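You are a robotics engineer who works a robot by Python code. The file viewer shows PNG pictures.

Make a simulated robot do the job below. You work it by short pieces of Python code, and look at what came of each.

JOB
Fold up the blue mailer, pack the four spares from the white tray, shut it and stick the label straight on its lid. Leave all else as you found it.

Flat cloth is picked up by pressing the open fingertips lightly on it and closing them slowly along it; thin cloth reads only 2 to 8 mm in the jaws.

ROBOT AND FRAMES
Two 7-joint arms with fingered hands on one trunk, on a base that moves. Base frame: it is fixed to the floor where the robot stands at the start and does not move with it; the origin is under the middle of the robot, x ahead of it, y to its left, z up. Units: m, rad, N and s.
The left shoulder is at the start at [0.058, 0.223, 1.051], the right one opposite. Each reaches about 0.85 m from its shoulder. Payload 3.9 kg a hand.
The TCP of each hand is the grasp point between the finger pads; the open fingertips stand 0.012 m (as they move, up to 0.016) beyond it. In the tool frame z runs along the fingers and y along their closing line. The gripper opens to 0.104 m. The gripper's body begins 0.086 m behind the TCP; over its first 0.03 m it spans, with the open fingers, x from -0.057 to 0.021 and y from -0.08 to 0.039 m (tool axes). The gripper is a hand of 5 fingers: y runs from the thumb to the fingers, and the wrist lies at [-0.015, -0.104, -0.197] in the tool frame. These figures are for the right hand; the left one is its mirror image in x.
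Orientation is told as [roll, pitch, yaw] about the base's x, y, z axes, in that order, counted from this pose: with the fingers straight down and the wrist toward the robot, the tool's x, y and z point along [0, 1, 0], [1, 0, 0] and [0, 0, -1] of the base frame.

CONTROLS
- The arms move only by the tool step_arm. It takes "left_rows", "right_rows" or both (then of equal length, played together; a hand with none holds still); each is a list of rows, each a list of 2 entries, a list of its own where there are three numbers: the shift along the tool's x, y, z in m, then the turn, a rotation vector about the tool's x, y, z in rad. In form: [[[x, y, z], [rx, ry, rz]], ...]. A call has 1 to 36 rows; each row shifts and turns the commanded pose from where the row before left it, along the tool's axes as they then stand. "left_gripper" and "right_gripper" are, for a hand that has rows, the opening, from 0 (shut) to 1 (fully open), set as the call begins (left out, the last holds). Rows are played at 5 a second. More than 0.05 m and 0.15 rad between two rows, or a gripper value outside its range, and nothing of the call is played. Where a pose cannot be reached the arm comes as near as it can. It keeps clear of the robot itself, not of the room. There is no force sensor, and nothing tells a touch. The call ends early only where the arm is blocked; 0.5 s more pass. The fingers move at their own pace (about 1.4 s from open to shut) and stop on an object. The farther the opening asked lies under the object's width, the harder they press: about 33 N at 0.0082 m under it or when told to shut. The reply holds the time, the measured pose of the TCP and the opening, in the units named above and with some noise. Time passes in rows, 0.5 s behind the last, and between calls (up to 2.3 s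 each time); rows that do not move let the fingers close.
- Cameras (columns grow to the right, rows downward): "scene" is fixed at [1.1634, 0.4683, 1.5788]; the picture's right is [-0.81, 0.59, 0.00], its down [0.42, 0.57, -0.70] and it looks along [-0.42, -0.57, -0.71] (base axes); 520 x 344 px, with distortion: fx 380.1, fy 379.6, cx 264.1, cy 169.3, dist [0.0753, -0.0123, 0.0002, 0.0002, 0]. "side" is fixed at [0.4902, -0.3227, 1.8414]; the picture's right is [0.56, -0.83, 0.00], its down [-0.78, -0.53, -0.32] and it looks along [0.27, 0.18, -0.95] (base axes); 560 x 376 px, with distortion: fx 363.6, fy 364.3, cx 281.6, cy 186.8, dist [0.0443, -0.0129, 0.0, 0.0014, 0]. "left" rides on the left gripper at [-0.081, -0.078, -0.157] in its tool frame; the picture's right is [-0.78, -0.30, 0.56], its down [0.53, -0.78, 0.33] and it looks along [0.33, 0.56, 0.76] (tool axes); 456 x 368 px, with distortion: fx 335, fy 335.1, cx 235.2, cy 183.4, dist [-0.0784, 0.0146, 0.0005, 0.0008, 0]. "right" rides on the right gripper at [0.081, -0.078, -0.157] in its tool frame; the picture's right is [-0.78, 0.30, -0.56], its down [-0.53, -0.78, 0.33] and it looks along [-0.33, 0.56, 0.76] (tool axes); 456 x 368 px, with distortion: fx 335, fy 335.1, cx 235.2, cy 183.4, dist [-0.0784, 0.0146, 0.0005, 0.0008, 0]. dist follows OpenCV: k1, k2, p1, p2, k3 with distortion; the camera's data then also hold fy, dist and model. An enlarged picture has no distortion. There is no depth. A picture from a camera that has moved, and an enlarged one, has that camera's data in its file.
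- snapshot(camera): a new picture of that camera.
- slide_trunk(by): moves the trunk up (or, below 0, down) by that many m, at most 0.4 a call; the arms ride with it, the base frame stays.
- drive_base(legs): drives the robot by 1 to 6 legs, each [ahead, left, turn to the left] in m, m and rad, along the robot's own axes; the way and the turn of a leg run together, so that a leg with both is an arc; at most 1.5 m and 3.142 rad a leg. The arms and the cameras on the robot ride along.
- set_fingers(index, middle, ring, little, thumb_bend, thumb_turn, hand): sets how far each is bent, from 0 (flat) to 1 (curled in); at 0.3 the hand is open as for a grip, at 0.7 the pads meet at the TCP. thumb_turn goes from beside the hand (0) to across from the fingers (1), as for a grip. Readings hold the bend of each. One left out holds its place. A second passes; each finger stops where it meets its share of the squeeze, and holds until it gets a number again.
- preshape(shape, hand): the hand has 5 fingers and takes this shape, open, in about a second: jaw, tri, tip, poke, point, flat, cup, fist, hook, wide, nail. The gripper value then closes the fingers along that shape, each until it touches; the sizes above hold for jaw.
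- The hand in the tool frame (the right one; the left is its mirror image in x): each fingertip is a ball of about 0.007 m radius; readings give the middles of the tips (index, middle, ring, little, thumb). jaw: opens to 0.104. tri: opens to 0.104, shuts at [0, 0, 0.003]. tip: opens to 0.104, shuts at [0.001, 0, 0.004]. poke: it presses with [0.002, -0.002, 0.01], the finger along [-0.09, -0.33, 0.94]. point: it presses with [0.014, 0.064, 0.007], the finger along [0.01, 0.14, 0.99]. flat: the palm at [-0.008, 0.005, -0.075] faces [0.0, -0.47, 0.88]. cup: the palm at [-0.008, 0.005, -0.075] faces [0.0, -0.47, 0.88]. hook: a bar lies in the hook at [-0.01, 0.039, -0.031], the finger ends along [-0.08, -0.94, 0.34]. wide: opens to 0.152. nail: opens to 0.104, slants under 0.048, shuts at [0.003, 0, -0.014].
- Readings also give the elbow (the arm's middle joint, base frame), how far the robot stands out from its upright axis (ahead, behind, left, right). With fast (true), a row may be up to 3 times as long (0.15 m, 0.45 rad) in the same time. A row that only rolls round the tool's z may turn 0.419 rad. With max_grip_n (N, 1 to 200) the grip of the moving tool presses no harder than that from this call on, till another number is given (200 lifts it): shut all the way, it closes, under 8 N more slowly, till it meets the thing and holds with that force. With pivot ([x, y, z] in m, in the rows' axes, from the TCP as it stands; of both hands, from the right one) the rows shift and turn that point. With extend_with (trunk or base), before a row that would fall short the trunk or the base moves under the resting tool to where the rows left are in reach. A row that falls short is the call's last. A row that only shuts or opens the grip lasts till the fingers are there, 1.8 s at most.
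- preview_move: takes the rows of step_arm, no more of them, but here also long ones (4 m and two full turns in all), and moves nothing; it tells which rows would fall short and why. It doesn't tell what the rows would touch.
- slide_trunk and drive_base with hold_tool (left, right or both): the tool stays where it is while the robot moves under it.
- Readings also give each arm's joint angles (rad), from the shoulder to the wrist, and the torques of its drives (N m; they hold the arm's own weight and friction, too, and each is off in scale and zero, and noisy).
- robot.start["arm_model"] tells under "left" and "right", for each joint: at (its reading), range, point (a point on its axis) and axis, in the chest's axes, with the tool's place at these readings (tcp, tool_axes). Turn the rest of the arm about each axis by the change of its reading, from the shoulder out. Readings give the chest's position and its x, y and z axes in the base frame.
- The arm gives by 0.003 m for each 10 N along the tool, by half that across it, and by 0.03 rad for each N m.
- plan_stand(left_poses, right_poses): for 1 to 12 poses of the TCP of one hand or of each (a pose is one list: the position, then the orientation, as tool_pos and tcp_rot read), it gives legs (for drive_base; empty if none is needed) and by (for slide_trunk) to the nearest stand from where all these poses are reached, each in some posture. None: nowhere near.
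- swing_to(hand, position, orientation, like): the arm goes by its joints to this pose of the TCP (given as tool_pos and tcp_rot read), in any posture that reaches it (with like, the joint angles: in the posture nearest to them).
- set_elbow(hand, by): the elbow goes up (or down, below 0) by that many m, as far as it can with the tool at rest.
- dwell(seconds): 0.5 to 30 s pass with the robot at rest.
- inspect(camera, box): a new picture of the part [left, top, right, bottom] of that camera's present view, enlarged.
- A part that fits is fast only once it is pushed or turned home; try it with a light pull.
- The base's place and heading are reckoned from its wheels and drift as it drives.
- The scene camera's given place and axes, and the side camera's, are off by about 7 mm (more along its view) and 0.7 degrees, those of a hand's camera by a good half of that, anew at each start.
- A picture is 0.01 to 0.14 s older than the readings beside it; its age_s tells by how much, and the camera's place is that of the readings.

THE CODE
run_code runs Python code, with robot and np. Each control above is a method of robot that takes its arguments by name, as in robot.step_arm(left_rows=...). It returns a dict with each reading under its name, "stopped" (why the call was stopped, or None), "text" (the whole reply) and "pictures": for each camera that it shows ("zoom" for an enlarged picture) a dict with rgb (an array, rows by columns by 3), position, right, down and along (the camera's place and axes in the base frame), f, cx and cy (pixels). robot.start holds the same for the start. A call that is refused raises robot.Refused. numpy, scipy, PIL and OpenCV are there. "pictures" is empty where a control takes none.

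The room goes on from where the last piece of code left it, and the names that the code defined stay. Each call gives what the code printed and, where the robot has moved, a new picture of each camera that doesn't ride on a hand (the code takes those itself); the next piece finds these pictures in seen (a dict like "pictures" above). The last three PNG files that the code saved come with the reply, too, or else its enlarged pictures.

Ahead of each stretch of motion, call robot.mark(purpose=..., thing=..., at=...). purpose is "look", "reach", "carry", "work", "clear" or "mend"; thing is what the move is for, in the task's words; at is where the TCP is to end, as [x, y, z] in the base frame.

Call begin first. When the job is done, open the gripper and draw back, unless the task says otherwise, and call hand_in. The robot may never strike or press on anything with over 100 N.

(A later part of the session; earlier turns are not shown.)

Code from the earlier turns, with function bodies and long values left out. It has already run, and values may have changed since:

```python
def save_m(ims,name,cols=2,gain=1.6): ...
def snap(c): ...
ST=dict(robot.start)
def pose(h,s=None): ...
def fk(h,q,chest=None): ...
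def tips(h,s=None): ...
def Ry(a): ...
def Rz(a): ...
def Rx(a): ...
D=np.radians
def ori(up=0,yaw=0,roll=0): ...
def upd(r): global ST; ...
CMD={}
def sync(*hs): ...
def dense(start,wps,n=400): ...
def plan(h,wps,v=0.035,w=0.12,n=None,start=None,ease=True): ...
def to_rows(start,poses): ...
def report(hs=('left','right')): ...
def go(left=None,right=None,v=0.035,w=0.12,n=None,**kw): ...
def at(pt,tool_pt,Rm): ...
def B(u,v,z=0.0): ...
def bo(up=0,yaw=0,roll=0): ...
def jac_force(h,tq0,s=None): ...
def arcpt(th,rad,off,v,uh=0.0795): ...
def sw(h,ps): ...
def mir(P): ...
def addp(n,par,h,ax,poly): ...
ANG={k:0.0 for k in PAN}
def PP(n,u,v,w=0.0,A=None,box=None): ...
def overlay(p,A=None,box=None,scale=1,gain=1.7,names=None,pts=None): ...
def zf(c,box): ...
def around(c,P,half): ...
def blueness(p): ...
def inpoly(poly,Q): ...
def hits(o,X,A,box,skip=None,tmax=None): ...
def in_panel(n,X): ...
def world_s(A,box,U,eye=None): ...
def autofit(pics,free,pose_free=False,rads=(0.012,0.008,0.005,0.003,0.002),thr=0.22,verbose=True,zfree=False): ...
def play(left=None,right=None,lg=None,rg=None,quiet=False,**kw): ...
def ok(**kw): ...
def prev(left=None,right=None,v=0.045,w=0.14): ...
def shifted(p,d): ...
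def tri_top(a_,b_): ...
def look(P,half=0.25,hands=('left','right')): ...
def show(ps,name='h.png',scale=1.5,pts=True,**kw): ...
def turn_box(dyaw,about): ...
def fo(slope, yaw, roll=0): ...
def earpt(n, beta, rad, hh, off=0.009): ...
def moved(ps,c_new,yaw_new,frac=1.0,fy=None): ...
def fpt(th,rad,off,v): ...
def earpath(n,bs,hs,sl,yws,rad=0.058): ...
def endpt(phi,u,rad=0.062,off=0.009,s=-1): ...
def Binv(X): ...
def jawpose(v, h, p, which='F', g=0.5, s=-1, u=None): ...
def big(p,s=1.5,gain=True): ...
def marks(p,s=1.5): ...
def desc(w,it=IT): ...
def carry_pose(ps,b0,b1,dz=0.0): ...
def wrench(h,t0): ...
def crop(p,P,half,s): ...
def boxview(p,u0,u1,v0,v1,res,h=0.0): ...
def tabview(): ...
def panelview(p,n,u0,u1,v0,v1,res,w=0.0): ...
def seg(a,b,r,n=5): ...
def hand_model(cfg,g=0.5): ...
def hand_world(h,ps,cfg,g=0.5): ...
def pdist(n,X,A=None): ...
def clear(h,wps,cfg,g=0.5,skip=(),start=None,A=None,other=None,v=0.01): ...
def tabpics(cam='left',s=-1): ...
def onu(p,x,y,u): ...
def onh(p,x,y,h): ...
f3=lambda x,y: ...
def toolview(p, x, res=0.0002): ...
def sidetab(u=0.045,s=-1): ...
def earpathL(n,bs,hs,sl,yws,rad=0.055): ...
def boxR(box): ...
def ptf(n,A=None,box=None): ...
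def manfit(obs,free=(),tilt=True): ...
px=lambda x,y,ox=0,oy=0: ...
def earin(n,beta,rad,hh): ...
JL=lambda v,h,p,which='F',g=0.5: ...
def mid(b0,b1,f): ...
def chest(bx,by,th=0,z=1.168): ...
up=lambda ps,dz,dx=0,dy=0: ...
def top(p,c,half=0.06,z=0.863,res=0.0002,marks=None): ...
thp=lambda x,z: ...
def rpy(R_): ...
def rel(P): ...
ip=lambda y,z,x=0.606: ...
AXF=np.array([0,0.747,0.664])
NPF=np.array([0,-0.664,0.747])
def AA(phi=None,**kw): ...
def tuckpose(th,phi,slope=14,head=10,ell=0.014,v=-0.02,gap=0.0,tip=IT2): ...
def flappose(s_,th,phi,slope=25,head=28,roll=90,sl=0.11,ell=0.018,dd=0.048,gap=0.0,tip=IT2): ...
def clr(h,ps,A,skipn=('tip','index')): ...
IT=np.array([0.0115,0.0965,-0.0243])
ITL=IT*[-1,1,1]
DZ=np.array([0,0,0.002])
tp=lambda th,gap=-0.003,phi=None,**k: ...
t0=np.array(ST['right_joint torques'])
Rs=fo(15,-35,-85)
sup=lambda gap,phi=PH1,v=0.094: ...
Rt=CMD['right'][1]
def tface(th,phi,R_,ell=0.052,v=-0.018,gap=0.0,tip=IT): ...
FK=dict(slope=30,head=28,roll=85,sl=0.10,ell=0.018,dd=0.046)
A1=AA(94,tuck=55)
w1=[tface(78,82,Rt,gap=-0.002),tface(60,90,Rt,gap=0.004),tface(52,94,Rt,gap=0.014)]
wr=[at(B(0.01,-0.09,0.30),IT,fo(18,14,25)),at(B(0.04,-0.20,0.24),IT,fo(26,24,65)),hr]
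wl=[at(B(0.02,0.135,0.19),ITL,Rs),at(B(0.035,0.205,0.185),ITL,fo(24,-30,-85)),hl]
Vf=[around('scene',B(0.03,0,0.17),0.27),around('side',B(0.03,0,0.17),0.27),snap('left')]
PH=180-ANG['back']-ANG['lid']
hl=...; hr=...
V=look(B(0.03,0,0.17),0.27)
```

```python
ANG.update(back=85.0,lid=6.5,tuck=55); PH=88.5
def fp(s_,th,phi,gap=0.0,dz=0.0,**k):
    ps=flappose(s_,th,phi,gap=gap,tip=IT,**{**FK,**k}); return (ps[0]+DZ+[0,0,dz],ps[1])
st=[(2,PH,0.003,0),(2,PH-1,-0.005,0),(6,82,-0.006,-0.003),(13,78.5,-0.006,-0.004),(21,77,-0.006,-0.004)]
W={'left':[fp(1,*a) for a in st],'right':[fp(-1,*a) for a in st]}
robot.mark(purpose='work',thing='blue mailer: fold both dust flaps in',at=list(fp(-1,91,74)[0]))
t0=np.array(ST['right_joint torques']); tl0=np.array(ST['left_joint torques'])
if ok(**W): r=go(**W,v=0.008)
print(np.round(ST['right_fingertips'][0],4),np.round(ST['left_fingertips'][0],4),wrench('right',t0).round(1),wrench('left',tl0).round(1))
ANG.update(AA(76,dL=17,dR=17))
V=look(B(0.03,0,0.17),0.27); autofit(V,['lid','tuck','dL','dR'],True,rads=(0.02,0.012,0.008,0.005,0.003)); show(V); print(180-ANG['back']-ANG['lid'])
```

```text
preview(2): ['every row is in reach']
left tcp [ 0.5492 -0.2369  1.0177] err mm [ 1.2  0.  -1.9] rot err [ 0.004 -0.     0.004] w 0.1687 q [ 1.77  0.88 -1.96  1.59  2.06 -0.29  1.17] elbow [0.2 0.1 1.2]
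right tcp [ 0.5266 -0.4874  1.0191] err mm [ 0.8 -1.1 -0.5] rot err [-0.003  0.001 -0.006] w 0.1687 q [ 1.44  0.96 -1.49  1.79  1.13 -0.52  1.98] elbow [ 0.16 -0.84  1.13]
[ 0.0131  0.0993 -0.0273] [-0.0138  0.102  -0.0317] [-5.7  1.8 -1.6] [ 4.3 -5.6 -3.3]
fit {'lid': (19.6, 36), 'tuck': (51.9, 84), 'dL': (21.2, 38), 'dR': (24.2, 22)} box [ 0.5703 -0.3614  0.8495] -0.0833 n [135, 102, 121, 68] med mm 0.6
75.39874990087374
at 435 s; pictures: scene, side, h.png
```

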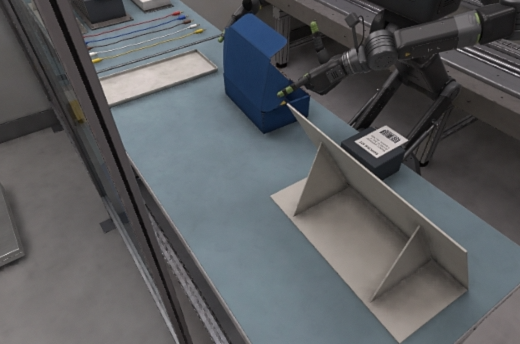

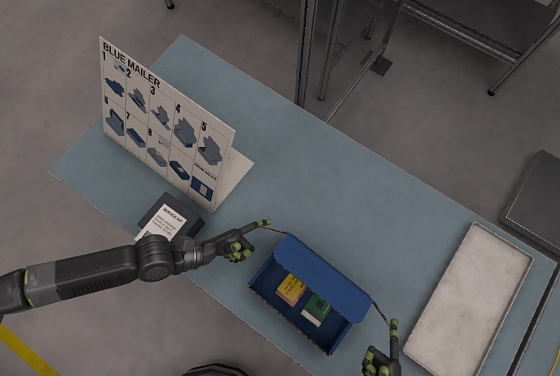

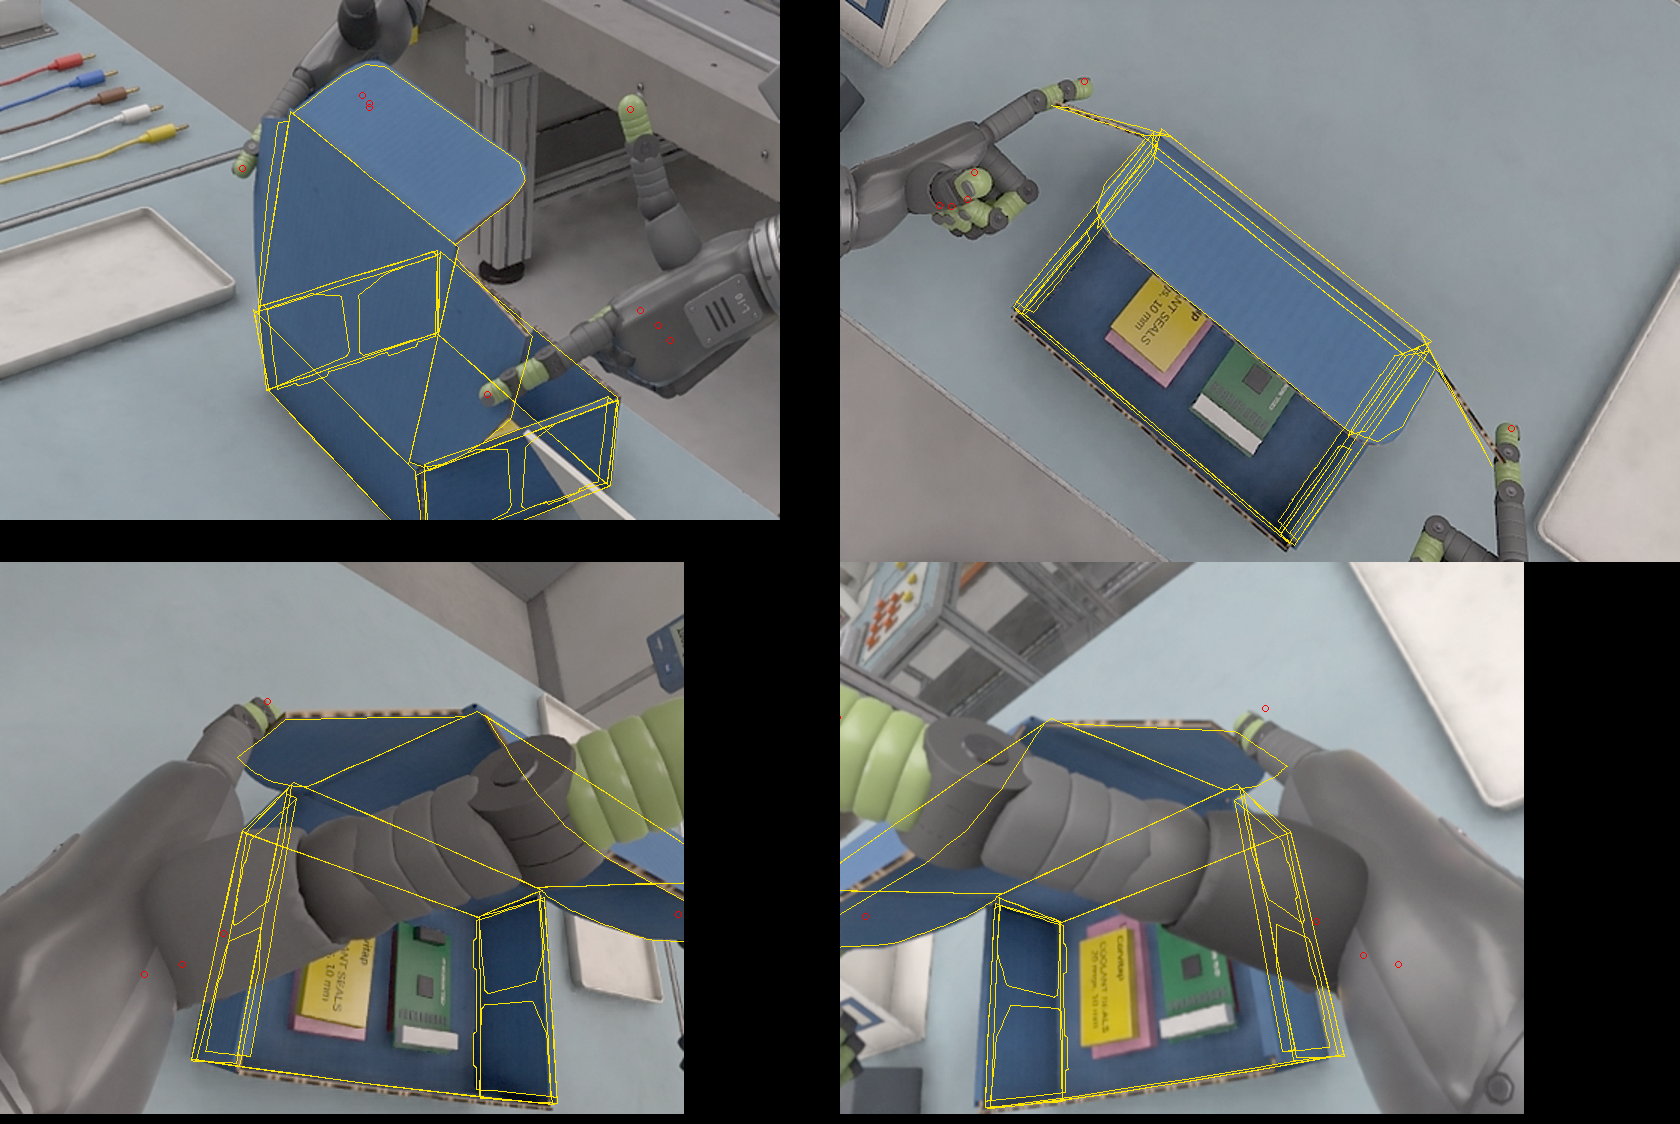

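```python
V=look(B(0.03,0,0.17),0.27); ANG['dR']+=6; autofit(V,['lid','tuck','dL','dR'],True,rads=(0.012,0.008,0.005,0.003)); show(V,pts=False); print(180-ANG['back']-ANG['lid'])
```

```text
fit {'lid': (14.5, 11), 'tuck': (52.5, 99), 'dL': (12.9, 33), 'dR': (20.2, 9)} box [ 0.5571 -0.3619  0.8495] -0.034 n [144, 110, 73, 47] med mm 0.78
80.52977232407612
at 437 s; pictures: h.png
```

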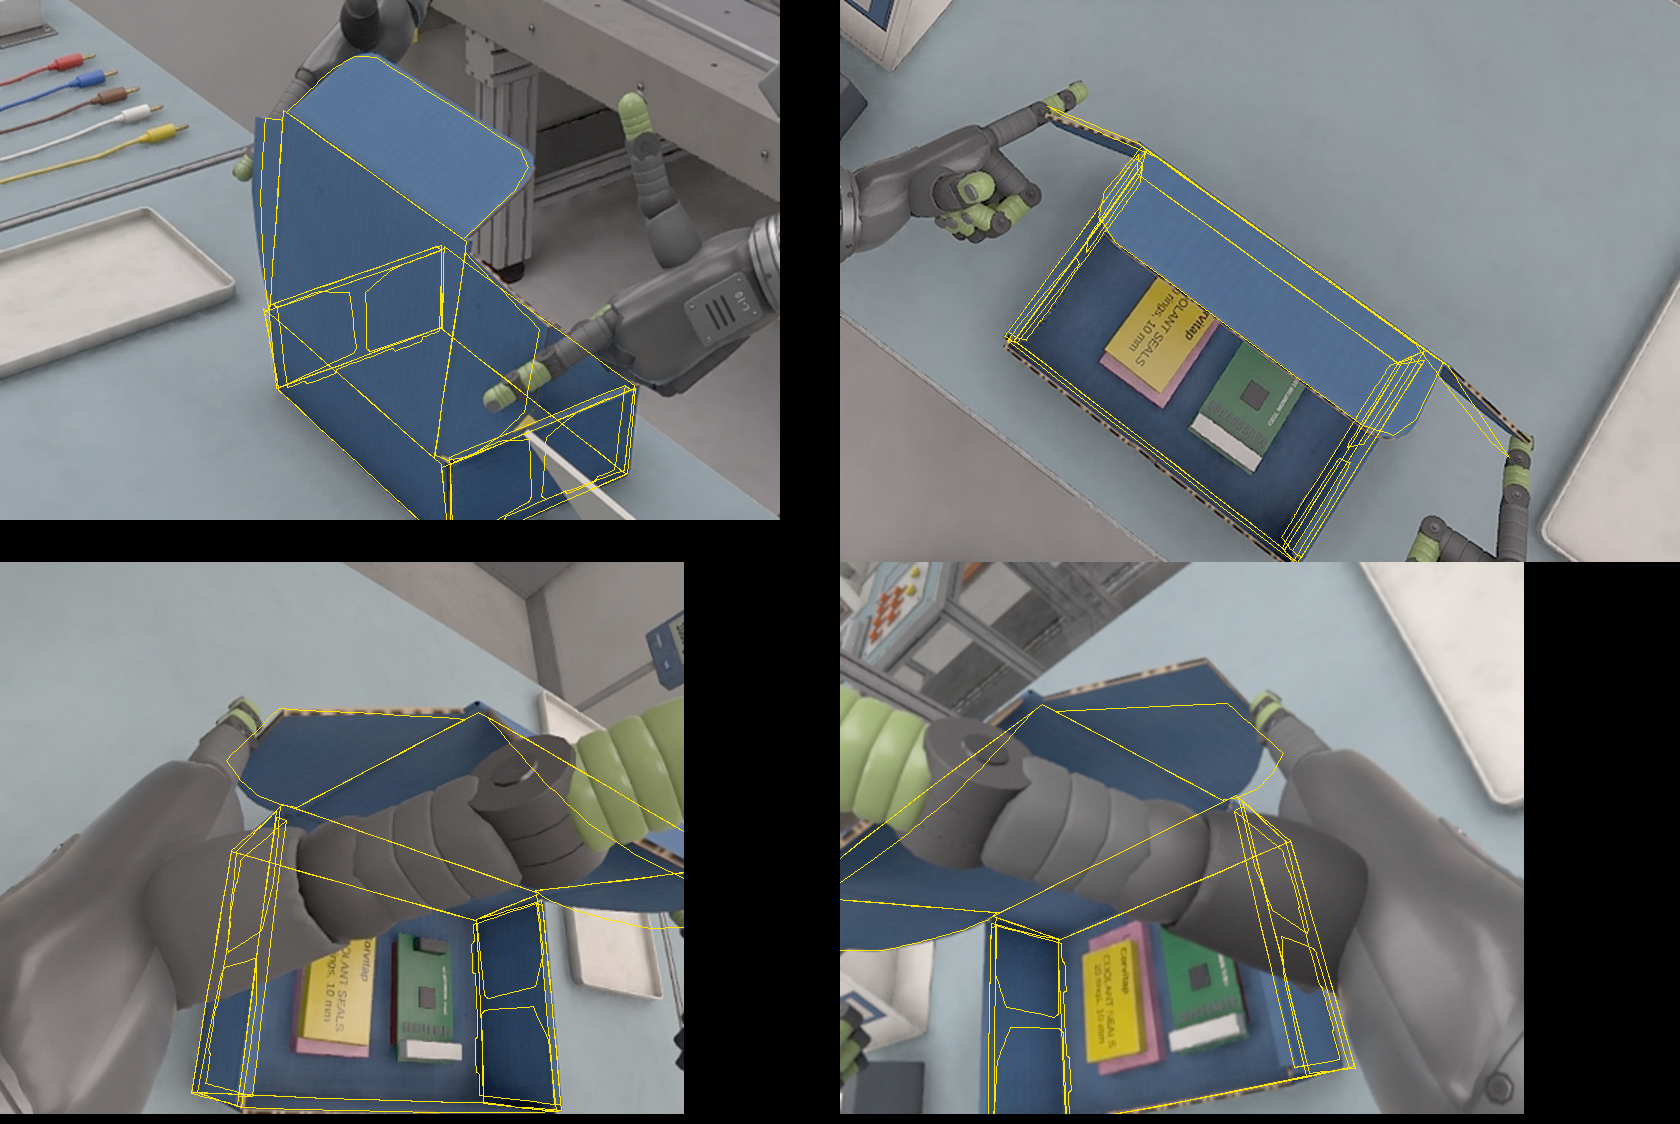

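```python
r=upd(robot.dwell(seconds=0.5)); print(np.round(ST['right_fingertips'][0],4),np.round(ST['left_fingertips'][0],4),wrench('right',t0).round(1),wrench('left',tl0).round(1)); report()
V=look(B(0.03,0,0.17),0.27); ANG['dR']=6; autofit(V,['lid','tuck','dL','dR'],True,rads=(0.012,0.008,0.005,0.003)); show(V); print(180-ANG['back']-ANG['lid'])
for h,s_,n in(('left',1,'dL'),('right',-1,'dR')):
    E=PP(n,0.1555+0.1,s_*0.178,-0.001); T=tips(h)[0]; R_=pose(h)[1]; print(h,'ell',((T-E)@(R_@AXF)).round(4),'n',((E-T)@(R_@NPF)).round(4),Binv(T).round(4),Binv(E).round(4))
```

```text
[ 0.0119  0.0963 -0.0244] [-0.0111  0.0976 -0.0255] [-1.4 -0.5 -1.7] [ 3.3 -3.  -1.9]
left tcp [ 0.5479 -0.2383  1.0179] err mm [-0.1 -1.4 -1.7] rot err [ 0.005 -0.001  0.001] w 0.1686 q [ 1.77  0.88 -1.96  1.58  2.06 -0.29  1.16] elbow [0.2 0.1 1.2]
right tcp [ 0.5263 -0.4863  1.0187] err mm [ 0.5  0.  -0.9] rot err [-0.001  0.002 -0.001] w 0.168 q [ 1.44  0.95 -1.49  1.79  1.14 -0.52  1.98] elbow [ 0.16 -0.84  1.13]
fit {'lid': (9.6, 7), 'tuck': (53.5, 99), 'dL': (12.9, 44), 'dR': (7.9, 47)} box [ 0.5509 -0.3724  0.8495] 0.0386 n [174, 125, 86, 49] med mm 0.57
85.40650234391177
left ell 0.0374 n 0.012 [0.0972 0.1674 0.1561] [0.0639 0.1765 0.1748]
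right ell -0.0003 n -0.0168 [ 0.054  -0.1673  0.1572] [ 0.0696 -0.1775  0.1752]
at 440 s; pictures: scene, side, h.png
```

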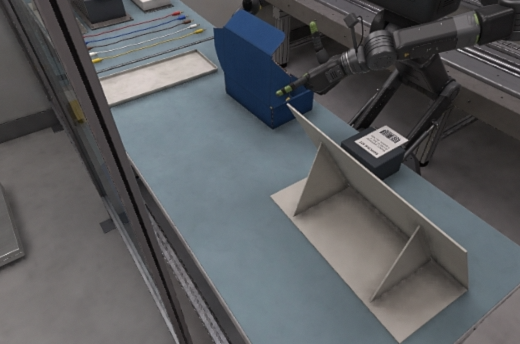

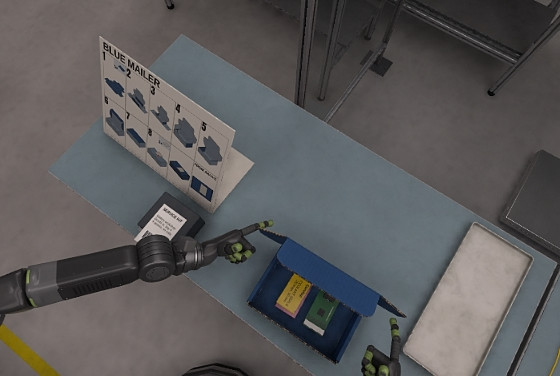

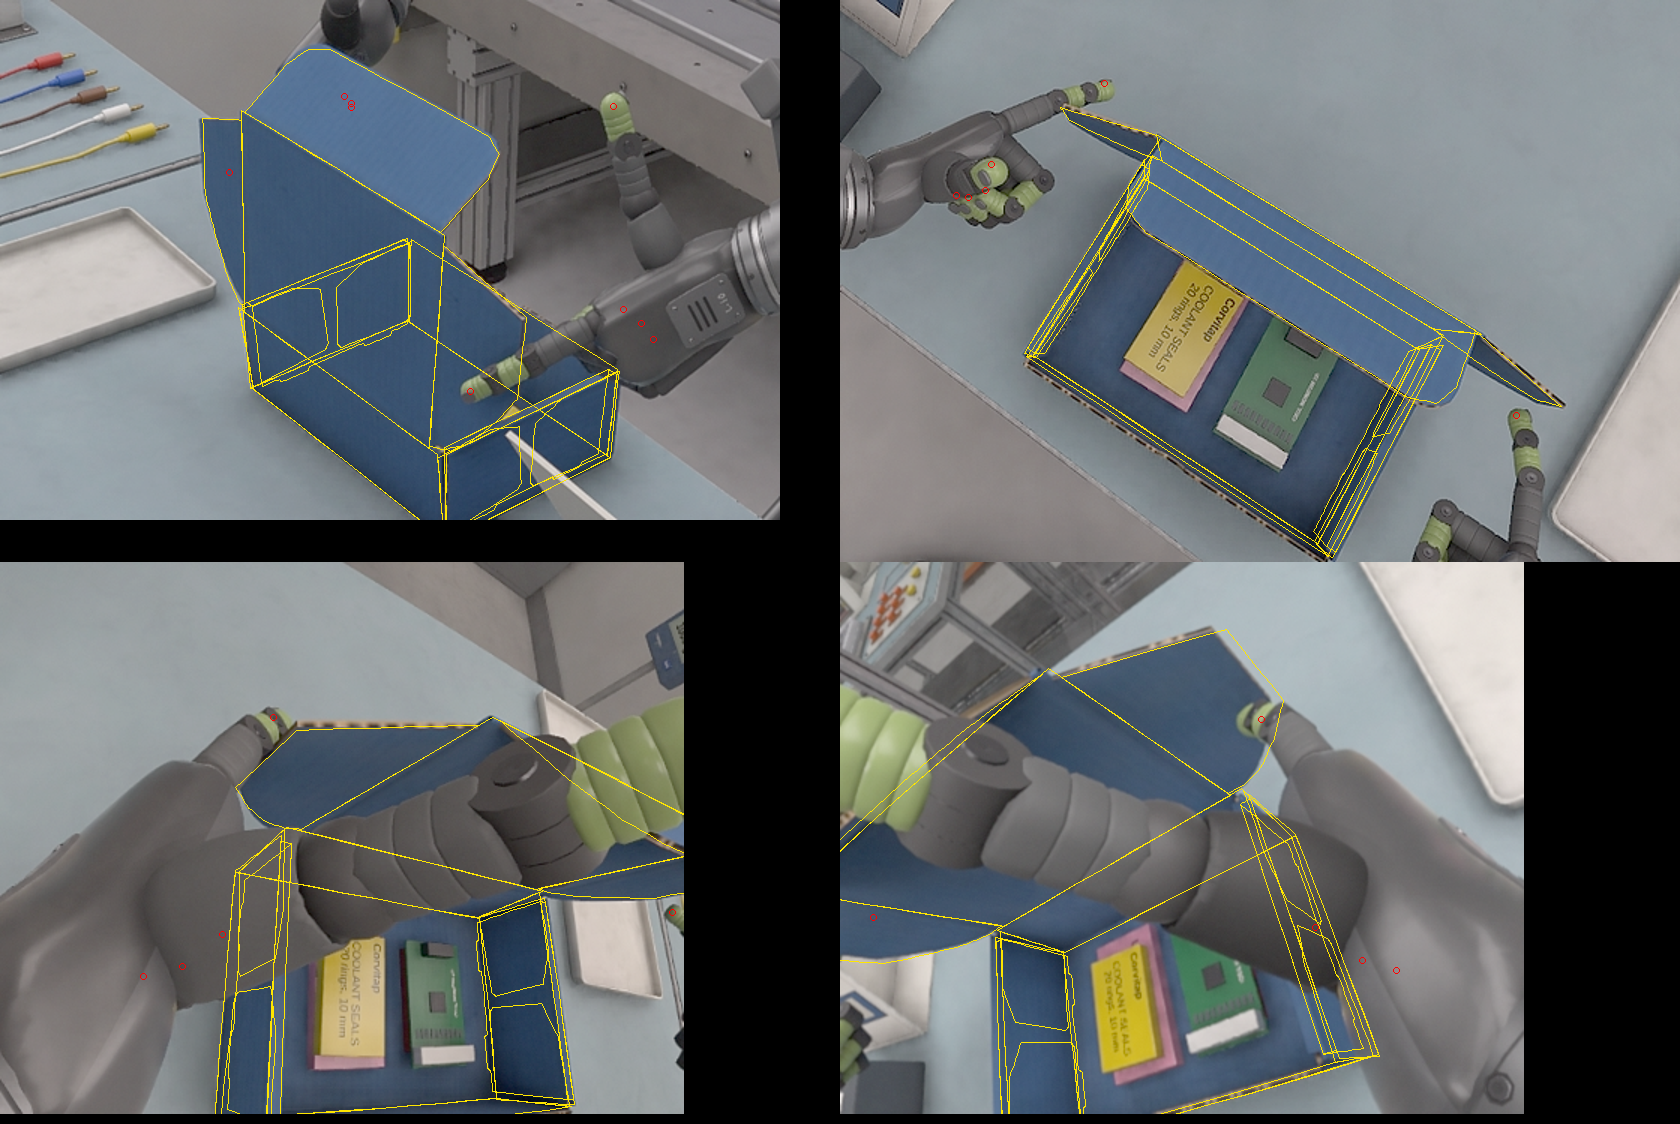

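```python
ANG['dL']=10; PH=85.4
def fp(s_,th,phi,gap=0.0,dz=0.0,slope=30,head=28,roll=85,sl=0.113,ell=0.028,dd=0.042):
    n='dL' if s_>0 else 'dR'; A=AA(phi,dL=th,dR=th); R_=fo(slope,-s_*head,-s_*roll); tp_=IT*[-s_,1,1]
    E=PP(n,0.1555+sl,s_*0.178,-0.001,A); c1=E+ell*(R_@AXF)-(0.0095+gap)*(R_@NPF)
    c2=PP(n,0.1555+sl-0.017,s_*(0.112+dd),-0.002-0.008-gap,A)
    f=np.clip((th-48)/22,0,1)
    return at(c1*(1-f)+c2*f+DZ+[0,0,dz],tp_,R_)
st=[(9,PH,0.002,0),(10,PH-1,-0.006,-0.001),(20,81.5,-0.008,-0.003),(35,81.5,-0.008,-0.003),(50,82,-0.008,-0.003),(65,82,-0.008,-0.003),(80,82,-0.007,-0.003),(91,82,-0.006,-0.003)]
for a in st:
    ps=fp(-1,*a); print(a,Binv(ps[0]+ps[1]@IT).round(4),clr('right',ps,AA(a[1],dL=a[0],dR=a[0],tuck=54)))
for phi in(70,55,45,38):
    ps=fp(-1,91,phi,-0.006,-0.002); print(phi,Binv(ps[0]+ps[1]@IT).round(4),clr('right',ps,AA(phi,dL=91,dR=91,tuck=54)))
Rr0=CMD['right'][1]
wr=[at(B(0.048,-0.195,0.165),IT,Rr0),at(B(0.062,-0.208,0.17),IT,Rr0),fp(-1,9,PH,0.012)]
wl=[fp(1,10,PH,0.012)]
print(clear('right',wr,'index'),clear('left',wl,'index'))
```

```text
(9, 85.4, 0.002, 0) [ 0.0945 -0.1755  0.1769] {}
(10, 84.4, -0.006, -0.001) [ 0.0873 -0.1685  0.1749] {}
(20, 81.5, -0.008, -0.003) [ 0.0696 -0.164   0.1699] {}
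(35, 81.5, -0.008, -0.003) [ 0.0543 -0.1563  0.1676] {}
(50, 82, -0.008, -0.003) [ 0.0424 -0.1444  0.1662] {}
(65, 82, -0.008, -0.003) [ 0.0349 -0.1313  0.1651] {}
(80, 82, -0.007, -0.003) [ 0.0319 -0.1222  0.1646] {}
(91, 82, -0.006, -0.003) [ 0.0307 -0.1153  0.1644] {}
70 [ 0.0133 -0.1153  0.152 ] {}
55 [-0.0039 -0.1153  0.1307] {}
45 [-0.012  -0.1153  0.1143] {}
38 [-0.0159 -0.1153  0.1022] {'outR': (0.02, 'tip'), 'brR': (0.019, 'tip'), 'inR': (0.019, 'tip')}
{'dR': ('0.0114', 'tip', '0')} {'dL': ('0.0061', 'index', '0')}
at 440 s; pictures: none, as the robot has not moved
```

```python
robot.mark(purpose='mend',thing='blue mailer: seat the fingers behind both dust flaps again',at=list(wr[-1][0]))
if ok(left=wl,right=wr): r=go(left=wl,right=wr,v=0.016)
V=look(B(0.03,0,0.17),0.27); autofit(V,['lid','tuck','dL','dR'],True,rads=(0.008,0.005,0.003)); show(V); print(180-ANG['back']-ANG['lid'])
```

```text
preview(4): ['every row is in reach']
left tcp [ 0.5556 -0.2321  1.0382] err mm [ 1.  -0.4 -1.2] rot err [-0.002  0.004 -0.002] w 0.1688 q [ 2.06  0.79 -2.33  1.66  1.9  -0.1   1.58] elbow [0.2  0.08 1.26]
right tcp [ 0.5649 -0.5107  1.041 ] err mm [-1.6  1.8  1.6] rot err [0.002 0.003 0.003] w 0.168 q [ 1.46  0.88 -1.44  1.49  1.78 -0.56  1.25] elbow [ 0.18 -0.82  1.14]
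fit {'lid': (9.6, 11), 'tuck': (53.7, 109), 'dL': (13.8, 31), 'dR': (8.9, 40)} box [ 0.551  -0.3721  0.8495] 0.0373 n [157, 131, 76, 26] med mm 0.38
85.38209949989263
at 441 s; pictures: scene, side, h.png
```

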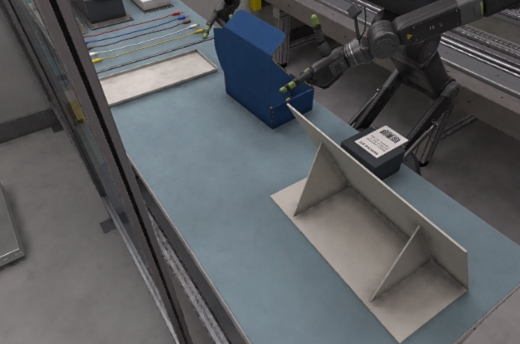

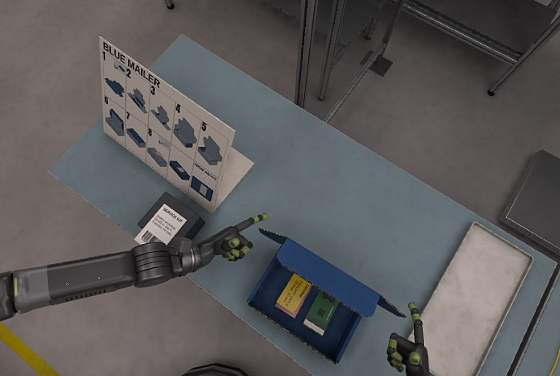

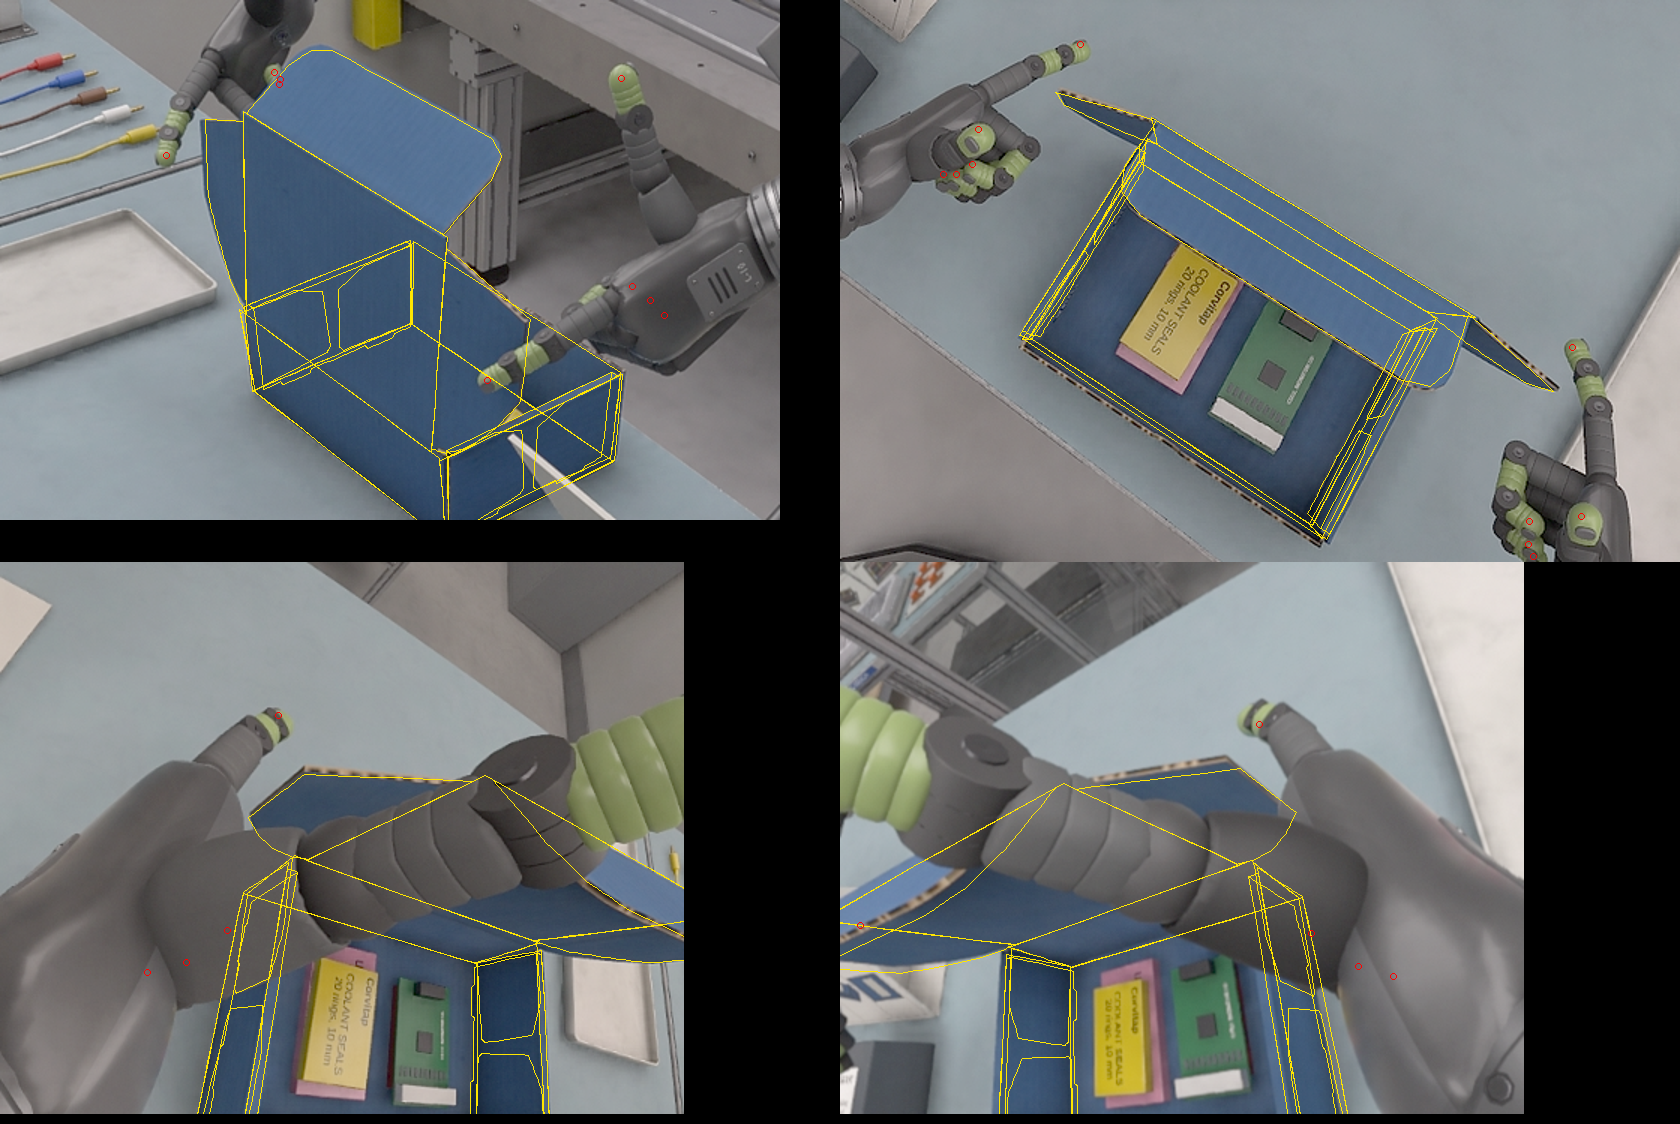

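```python
W={'left':[fp(1,max(a[0],13),*a[1:]) for a in st],'right':[fp(-1,*a) for a in st]}
robot.mark(purpose='work',thing='blue mailer: fold both dust flaps in',at=list(W['right'][-1][0]))
t0=np.array(ST['right_joint torques']); tl0=np.array(ST['left_joint torques'])
if ok(**W): r=go(**W,v=0.009)
print(np.round(ST['right_fingertips'][0],4),np.round(ST['left_fingertips'][0],4),wrench('right',t0).round(1),wrench('left',tl0).round(1))
ANG.update(AA(82,dL=90,dR=90))
V=look(B(0.03,0,0.17),0.27); autofit(V,['lid','tuck','dL','dR'],True,rads=(0.02,0.012,0.008,0.005,0.003)); show(V); print(180-ANG['back']-ANG['lid'])
```

```text
preview(4): ['every row is in reach']
left tcp [ 0.4918 -0.3011  1.0227] err mm [ 2.2  1.4 -3.6] rot err [-0.013 -0.004 -0.006] w 0.1693 q [ 2.22  0.61 -2.56  1.94  2.87  0.29  0.8 ] elbow [0.21 0.04 1.31]
right tcp [ 0.4952 -0.4453  1.0273] err mm [0.3 0.7 1. ] rot err [ 0.003  0.    -0.003] w 0.1709 q [ 1.5   0.93 -1.55  1.85  1.22 -0.5   1.91] elbow [ 0.17 -0.83  1.15]
[ 0.0126  0.1028 -0.0336] [-0.0123  0.0995 -0.0294] [ 3.3  5.1 -3.9] [-0.7 -2.8 -0.3]
fit {'lid': (12.8, 36), 'tuck': (52.6, 93), 'dL': (99.0, 25), 'dR': (79.8, 54)} box [ 0.5497 -0.3712  0.8495] 0.0487 n [184, 75, 73, 88] med mm 0.76
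82.15010566116781
at 445 s; pictures: scene, side, h.png
```

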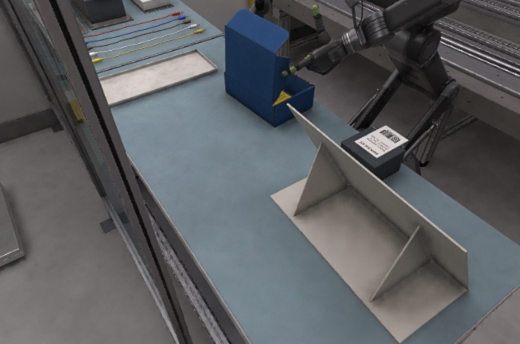

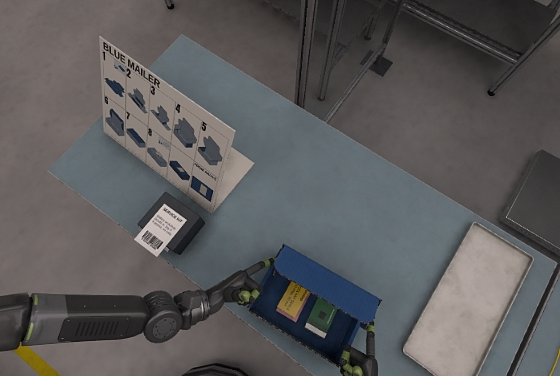

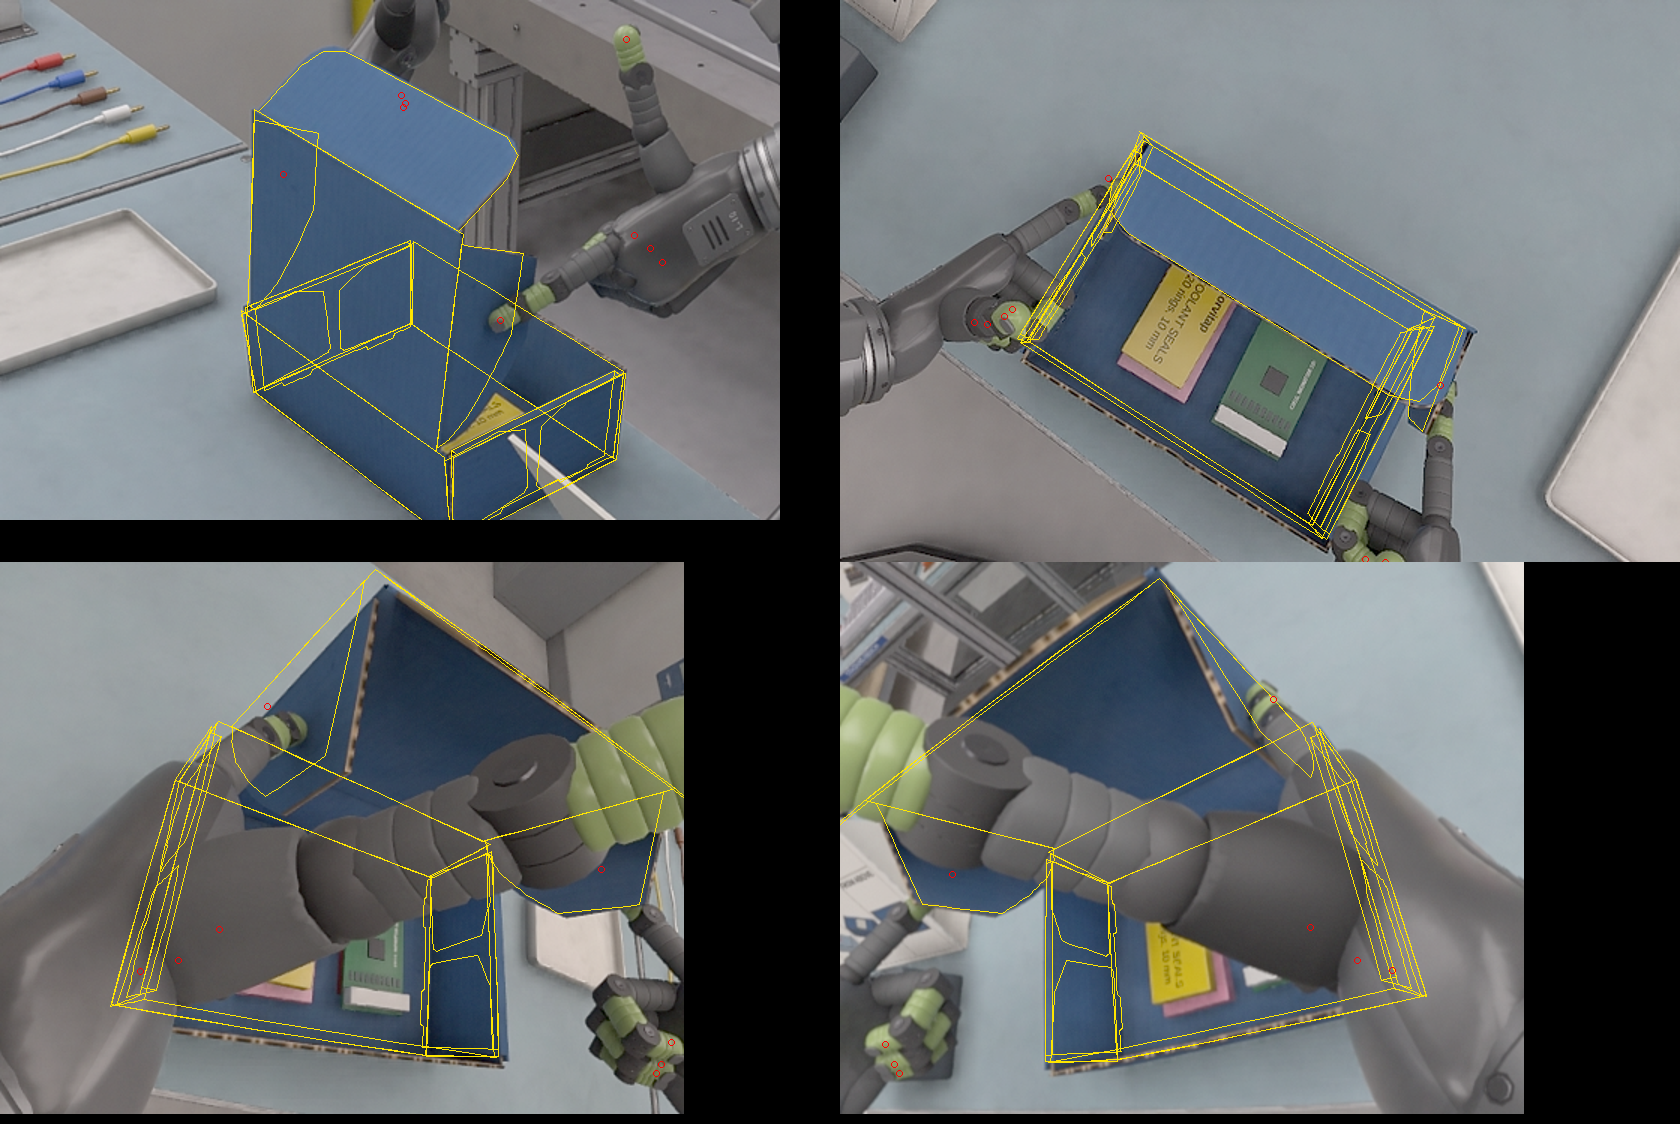

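```python
V=[snap('left'),snap('right'),zf('side',[225,215,405,336]),zf('scene',[190,0,350,130])]
ANG.update(dL=92,dR=88); autofit(V,['lid','tuck','dL','dR'],True,rads=(0.012,0.008,0.005,0.003)); show(V,pts=False); print(180-ANG['back']-ANG['lid'])
```

```text
fit {'lid': (10.4, 65), 'tuck': (53.3, 103), 'dL': (80.4, 12), 'dR': (110.8, 38)} box [ 0.5372 -0.3801  0.8495] 0.0849 n [128, 44, 84, 200] med mm 0.5
84.58712000178738
at 448 s; pictures: h.png
```

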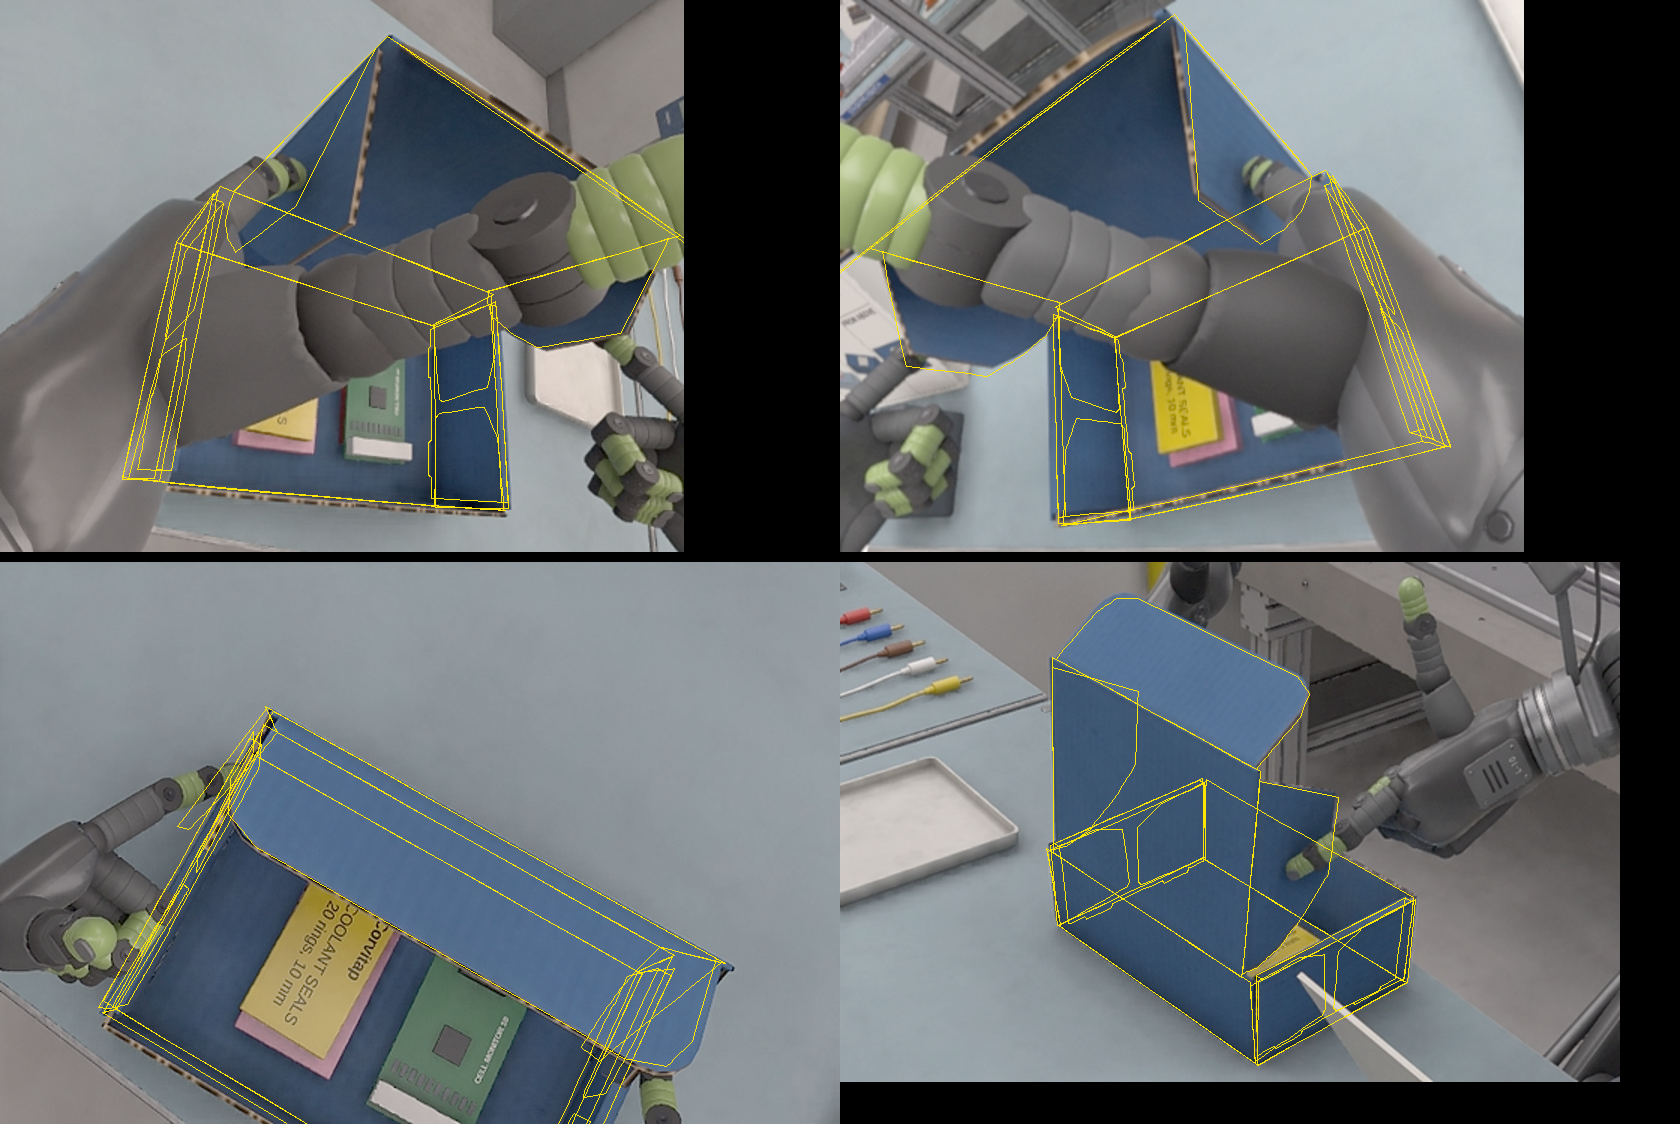

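```python
V=[zf('side',[225,215,405,336]),zf('scene',[190,0,350,130])]
ANG.update(dL=100,dR=100); autofit(V,['lid'],True,rads=(0.016,0.012,0.008,0.005,0.003)); PHc=180-ANG['back']-ANG['lid']
Hh=Binv(PP('lid',0.1555,0,0)); print(PHc,Hh)
def lidturn(P,dphi):
    q=Binv(P); a=D(dphi); du,dh=q[0]-Hh[0],q[2]-Hh[2]
    return B(Hh[0]+du*np.cos(a)-dh*np.sin(a),q[1],Hh[2]+du*np.sin(a)+dh*np.cos(a))
P0={h:CMD[h][0]+CMD[h][1]@(IT*[-s_,1,1]) for h,s_ in(('left',1),('right',-1))}
print({h:Binv(P0[h]).round(4) for h in P0})
def path(h,s_,end,hd):
    out=[]
    for f in np.linspace(0,1,8)[1:]:
        g=np.clip((f-0.35)/0.65,0,1)
        out.append(at(lidturn(P0[h],f*(PHc-end))+[0,0,-0.002],IT*[-s_,1,1],fo(30+3*g,-s_*(28+(hd-28)*g),-s_*85)))
    return out
pick=None
for end in(28,31,35,39):
    W={h:path(h,s_,end,40) for h,s_ in(('left',1),('right',-1))}; A=AA(end,dL=92,dR=92)
    c={h:clr(h,W[h][-1],A) for h in W}; m=min([x[0] for h in c for x in c[h].values()]+[1]); print(end,c)
    if m>=0.006: pick=end; break
if pick and ok(**W):
    robot.mark(purpose='work',thing='blue mailer: draw the lid down with the dust flaps inside',at=list(W['right'][-1][0]))
    r=go(**W,v=0.011,w=0.08)
    V1=[zf('side',[225,215,405,336]),zf('scene',[190,0,350,130])]
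    if not r['bad']:
        W2={h:[(CMD[h][0]+(B(0,s_*0.028,0.006)-B(0,0,0)),CMD[h][1])] for h,s_ in(('left',1),('right',-1))}
        robot.mark(purpose='clear',thing='blue mailer: dust flaps',at=list(W2['right'][-1][0]))
        r=go(**W2,v=0.009)
    V2=[zf('side',[225,215,405,336]),zf('scene',[190,0,350,130]),snap('left'),snap('right')]
    save_m([big(p,1.2) for p in V1+V2],'h.png',2,1)
```

```text
fit {'lid': (6.9, 16)} box [ 0.5375 -0.389   0.8495] 0.1493 n [92, 191] med mm 0.44
88.05417838818346 [ 8.56674143e-02 -4.82346979e-17  7.62088944e-02]
{'left': array([0.0592, 0.1259, 0.1644]), 'right': array([ 0.0334, -0.1032,  0.1644])}
28 {'left': {'front': (0.018, 'curl'), 'feL': (0.019, 'curl'), 'outL': (0.012, 'tip'), 'brL': (0.012, 'tip'), 'inL': (0.014, 'tip')}, 'right': {'front': (0.01, 'curl'), 'feR': (0.007, 'tip'), 'outR': (0.005, 'tip'), 'brR': (0.0, 'tip'), 'inR': (0.0, 'tip')}}
31 {'left': {'outL': (0.017, 'tip'), 'brL': (0.017, 'tip'), 'inL': (0.018, 'tip')}, 'right': {'front': (0.011, 'curl'), 'feR': (0.012, 'tip'), 'outR': (0.009, 'tip'), 'brR': (0.004, 'tip'), 'inR': (0.004, 'tip')}}
35 {'left': {}, 'right': {'front': (0.014, 'curl'), 'feR': (0.015, 'curl'), 'outR': (0.014, 'tip'), 'brR': (0.009, 'tip'), 'inR': (0.009, 'tip')}}
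preview(5): ['left hand would fall short: row 1, 2 (row 1: joint 3, 5 at its end (1 is at the shoulder); short by 0.007 m and 0.052 rad; another posture of the arm reaches the last pose; with extend_with the robot looks for a place from which the rows are in reach)']
at 451 s; pictures: scene, side, 1244_zoom.png, 1245_zoom.png
```

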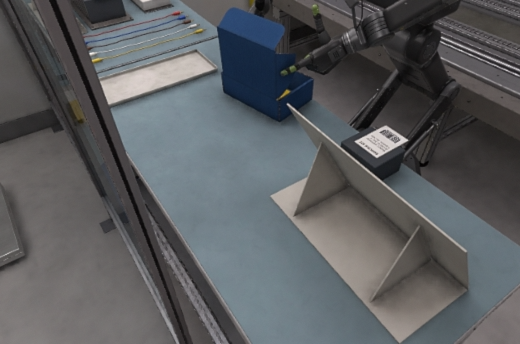

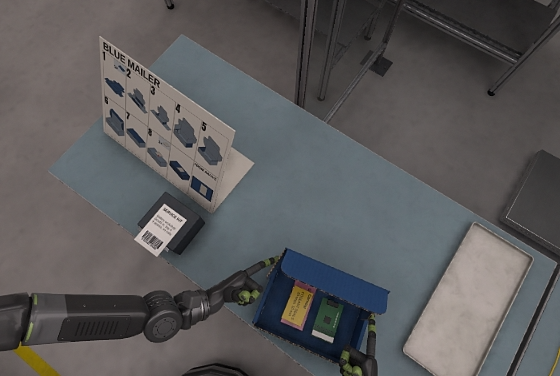

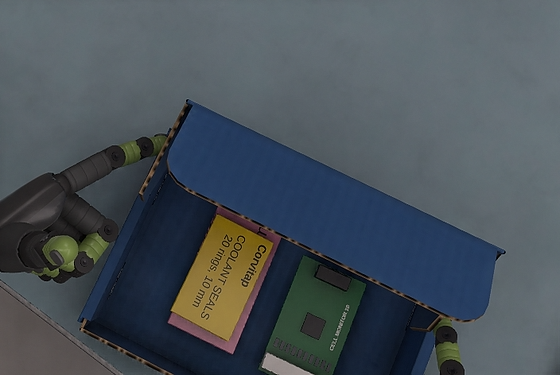

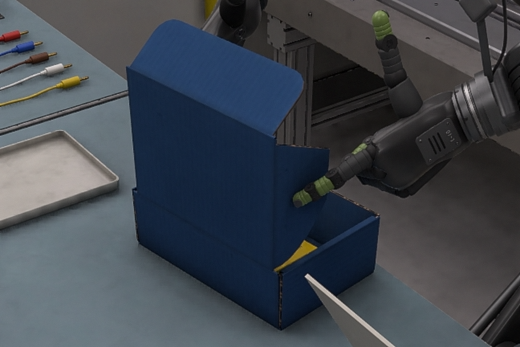

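```python
W2={h:[(CMD[h][0]+(B(0,s_*d_,0.0)-B(0,0,0)),CMD[h][1])] for h,s_,d_ in(('left',1,0.03),('right',-1,0.048))}
robot.mark(purpose='mend',thing='blue mailer: let go of the dust flaps',at=list(W2['right'][-1][0]))
r=go(**W2,v=0.014)
ANG.update(dL=68,dR=72)
V=look(B(0.03,0,0.17),0.27); autofit(V,['lid','tuck','dL','dR'],True,rads=(0.02,0.012,0.008,0.005,0.003)); show(V); print(180-ANG['back']-ANG['lid'])
```

```text
left tcp [ 0.4885 -0.2753  1.025 ] err mm [ 3.4 -2.5 -1.3] rot err [-0.017 -0.001 -0.014] w 0.1685 q [ 2.24  0.7  -2.57  1.95  2.82  0.22  0.78] elbow [0.2  0.07 1.3 ]
right tcp [ 0.5008 -0.4922  1.0266] err mm [-1.3  1.3  0.3] rot err [ 0.005 -0.     0.002] w 0.1687 q [ 1.52  1.01 -1.58  1.8   1.51 -0.46  1.6 ] elbow [ 0.15 -0.85  1.15]
fit {'lid': (4.4, 62), 'tuck': (53.7, 102), 'dL': (50.3, 33), 'dR': (80.4, 42)} box [ 0.5364 -0.3952  0.8495] 0.1917 n [157, 155, 97, 69] med mm 0.91
90.62291262832167
at 453 s; pictures: scene, side, h.png
```

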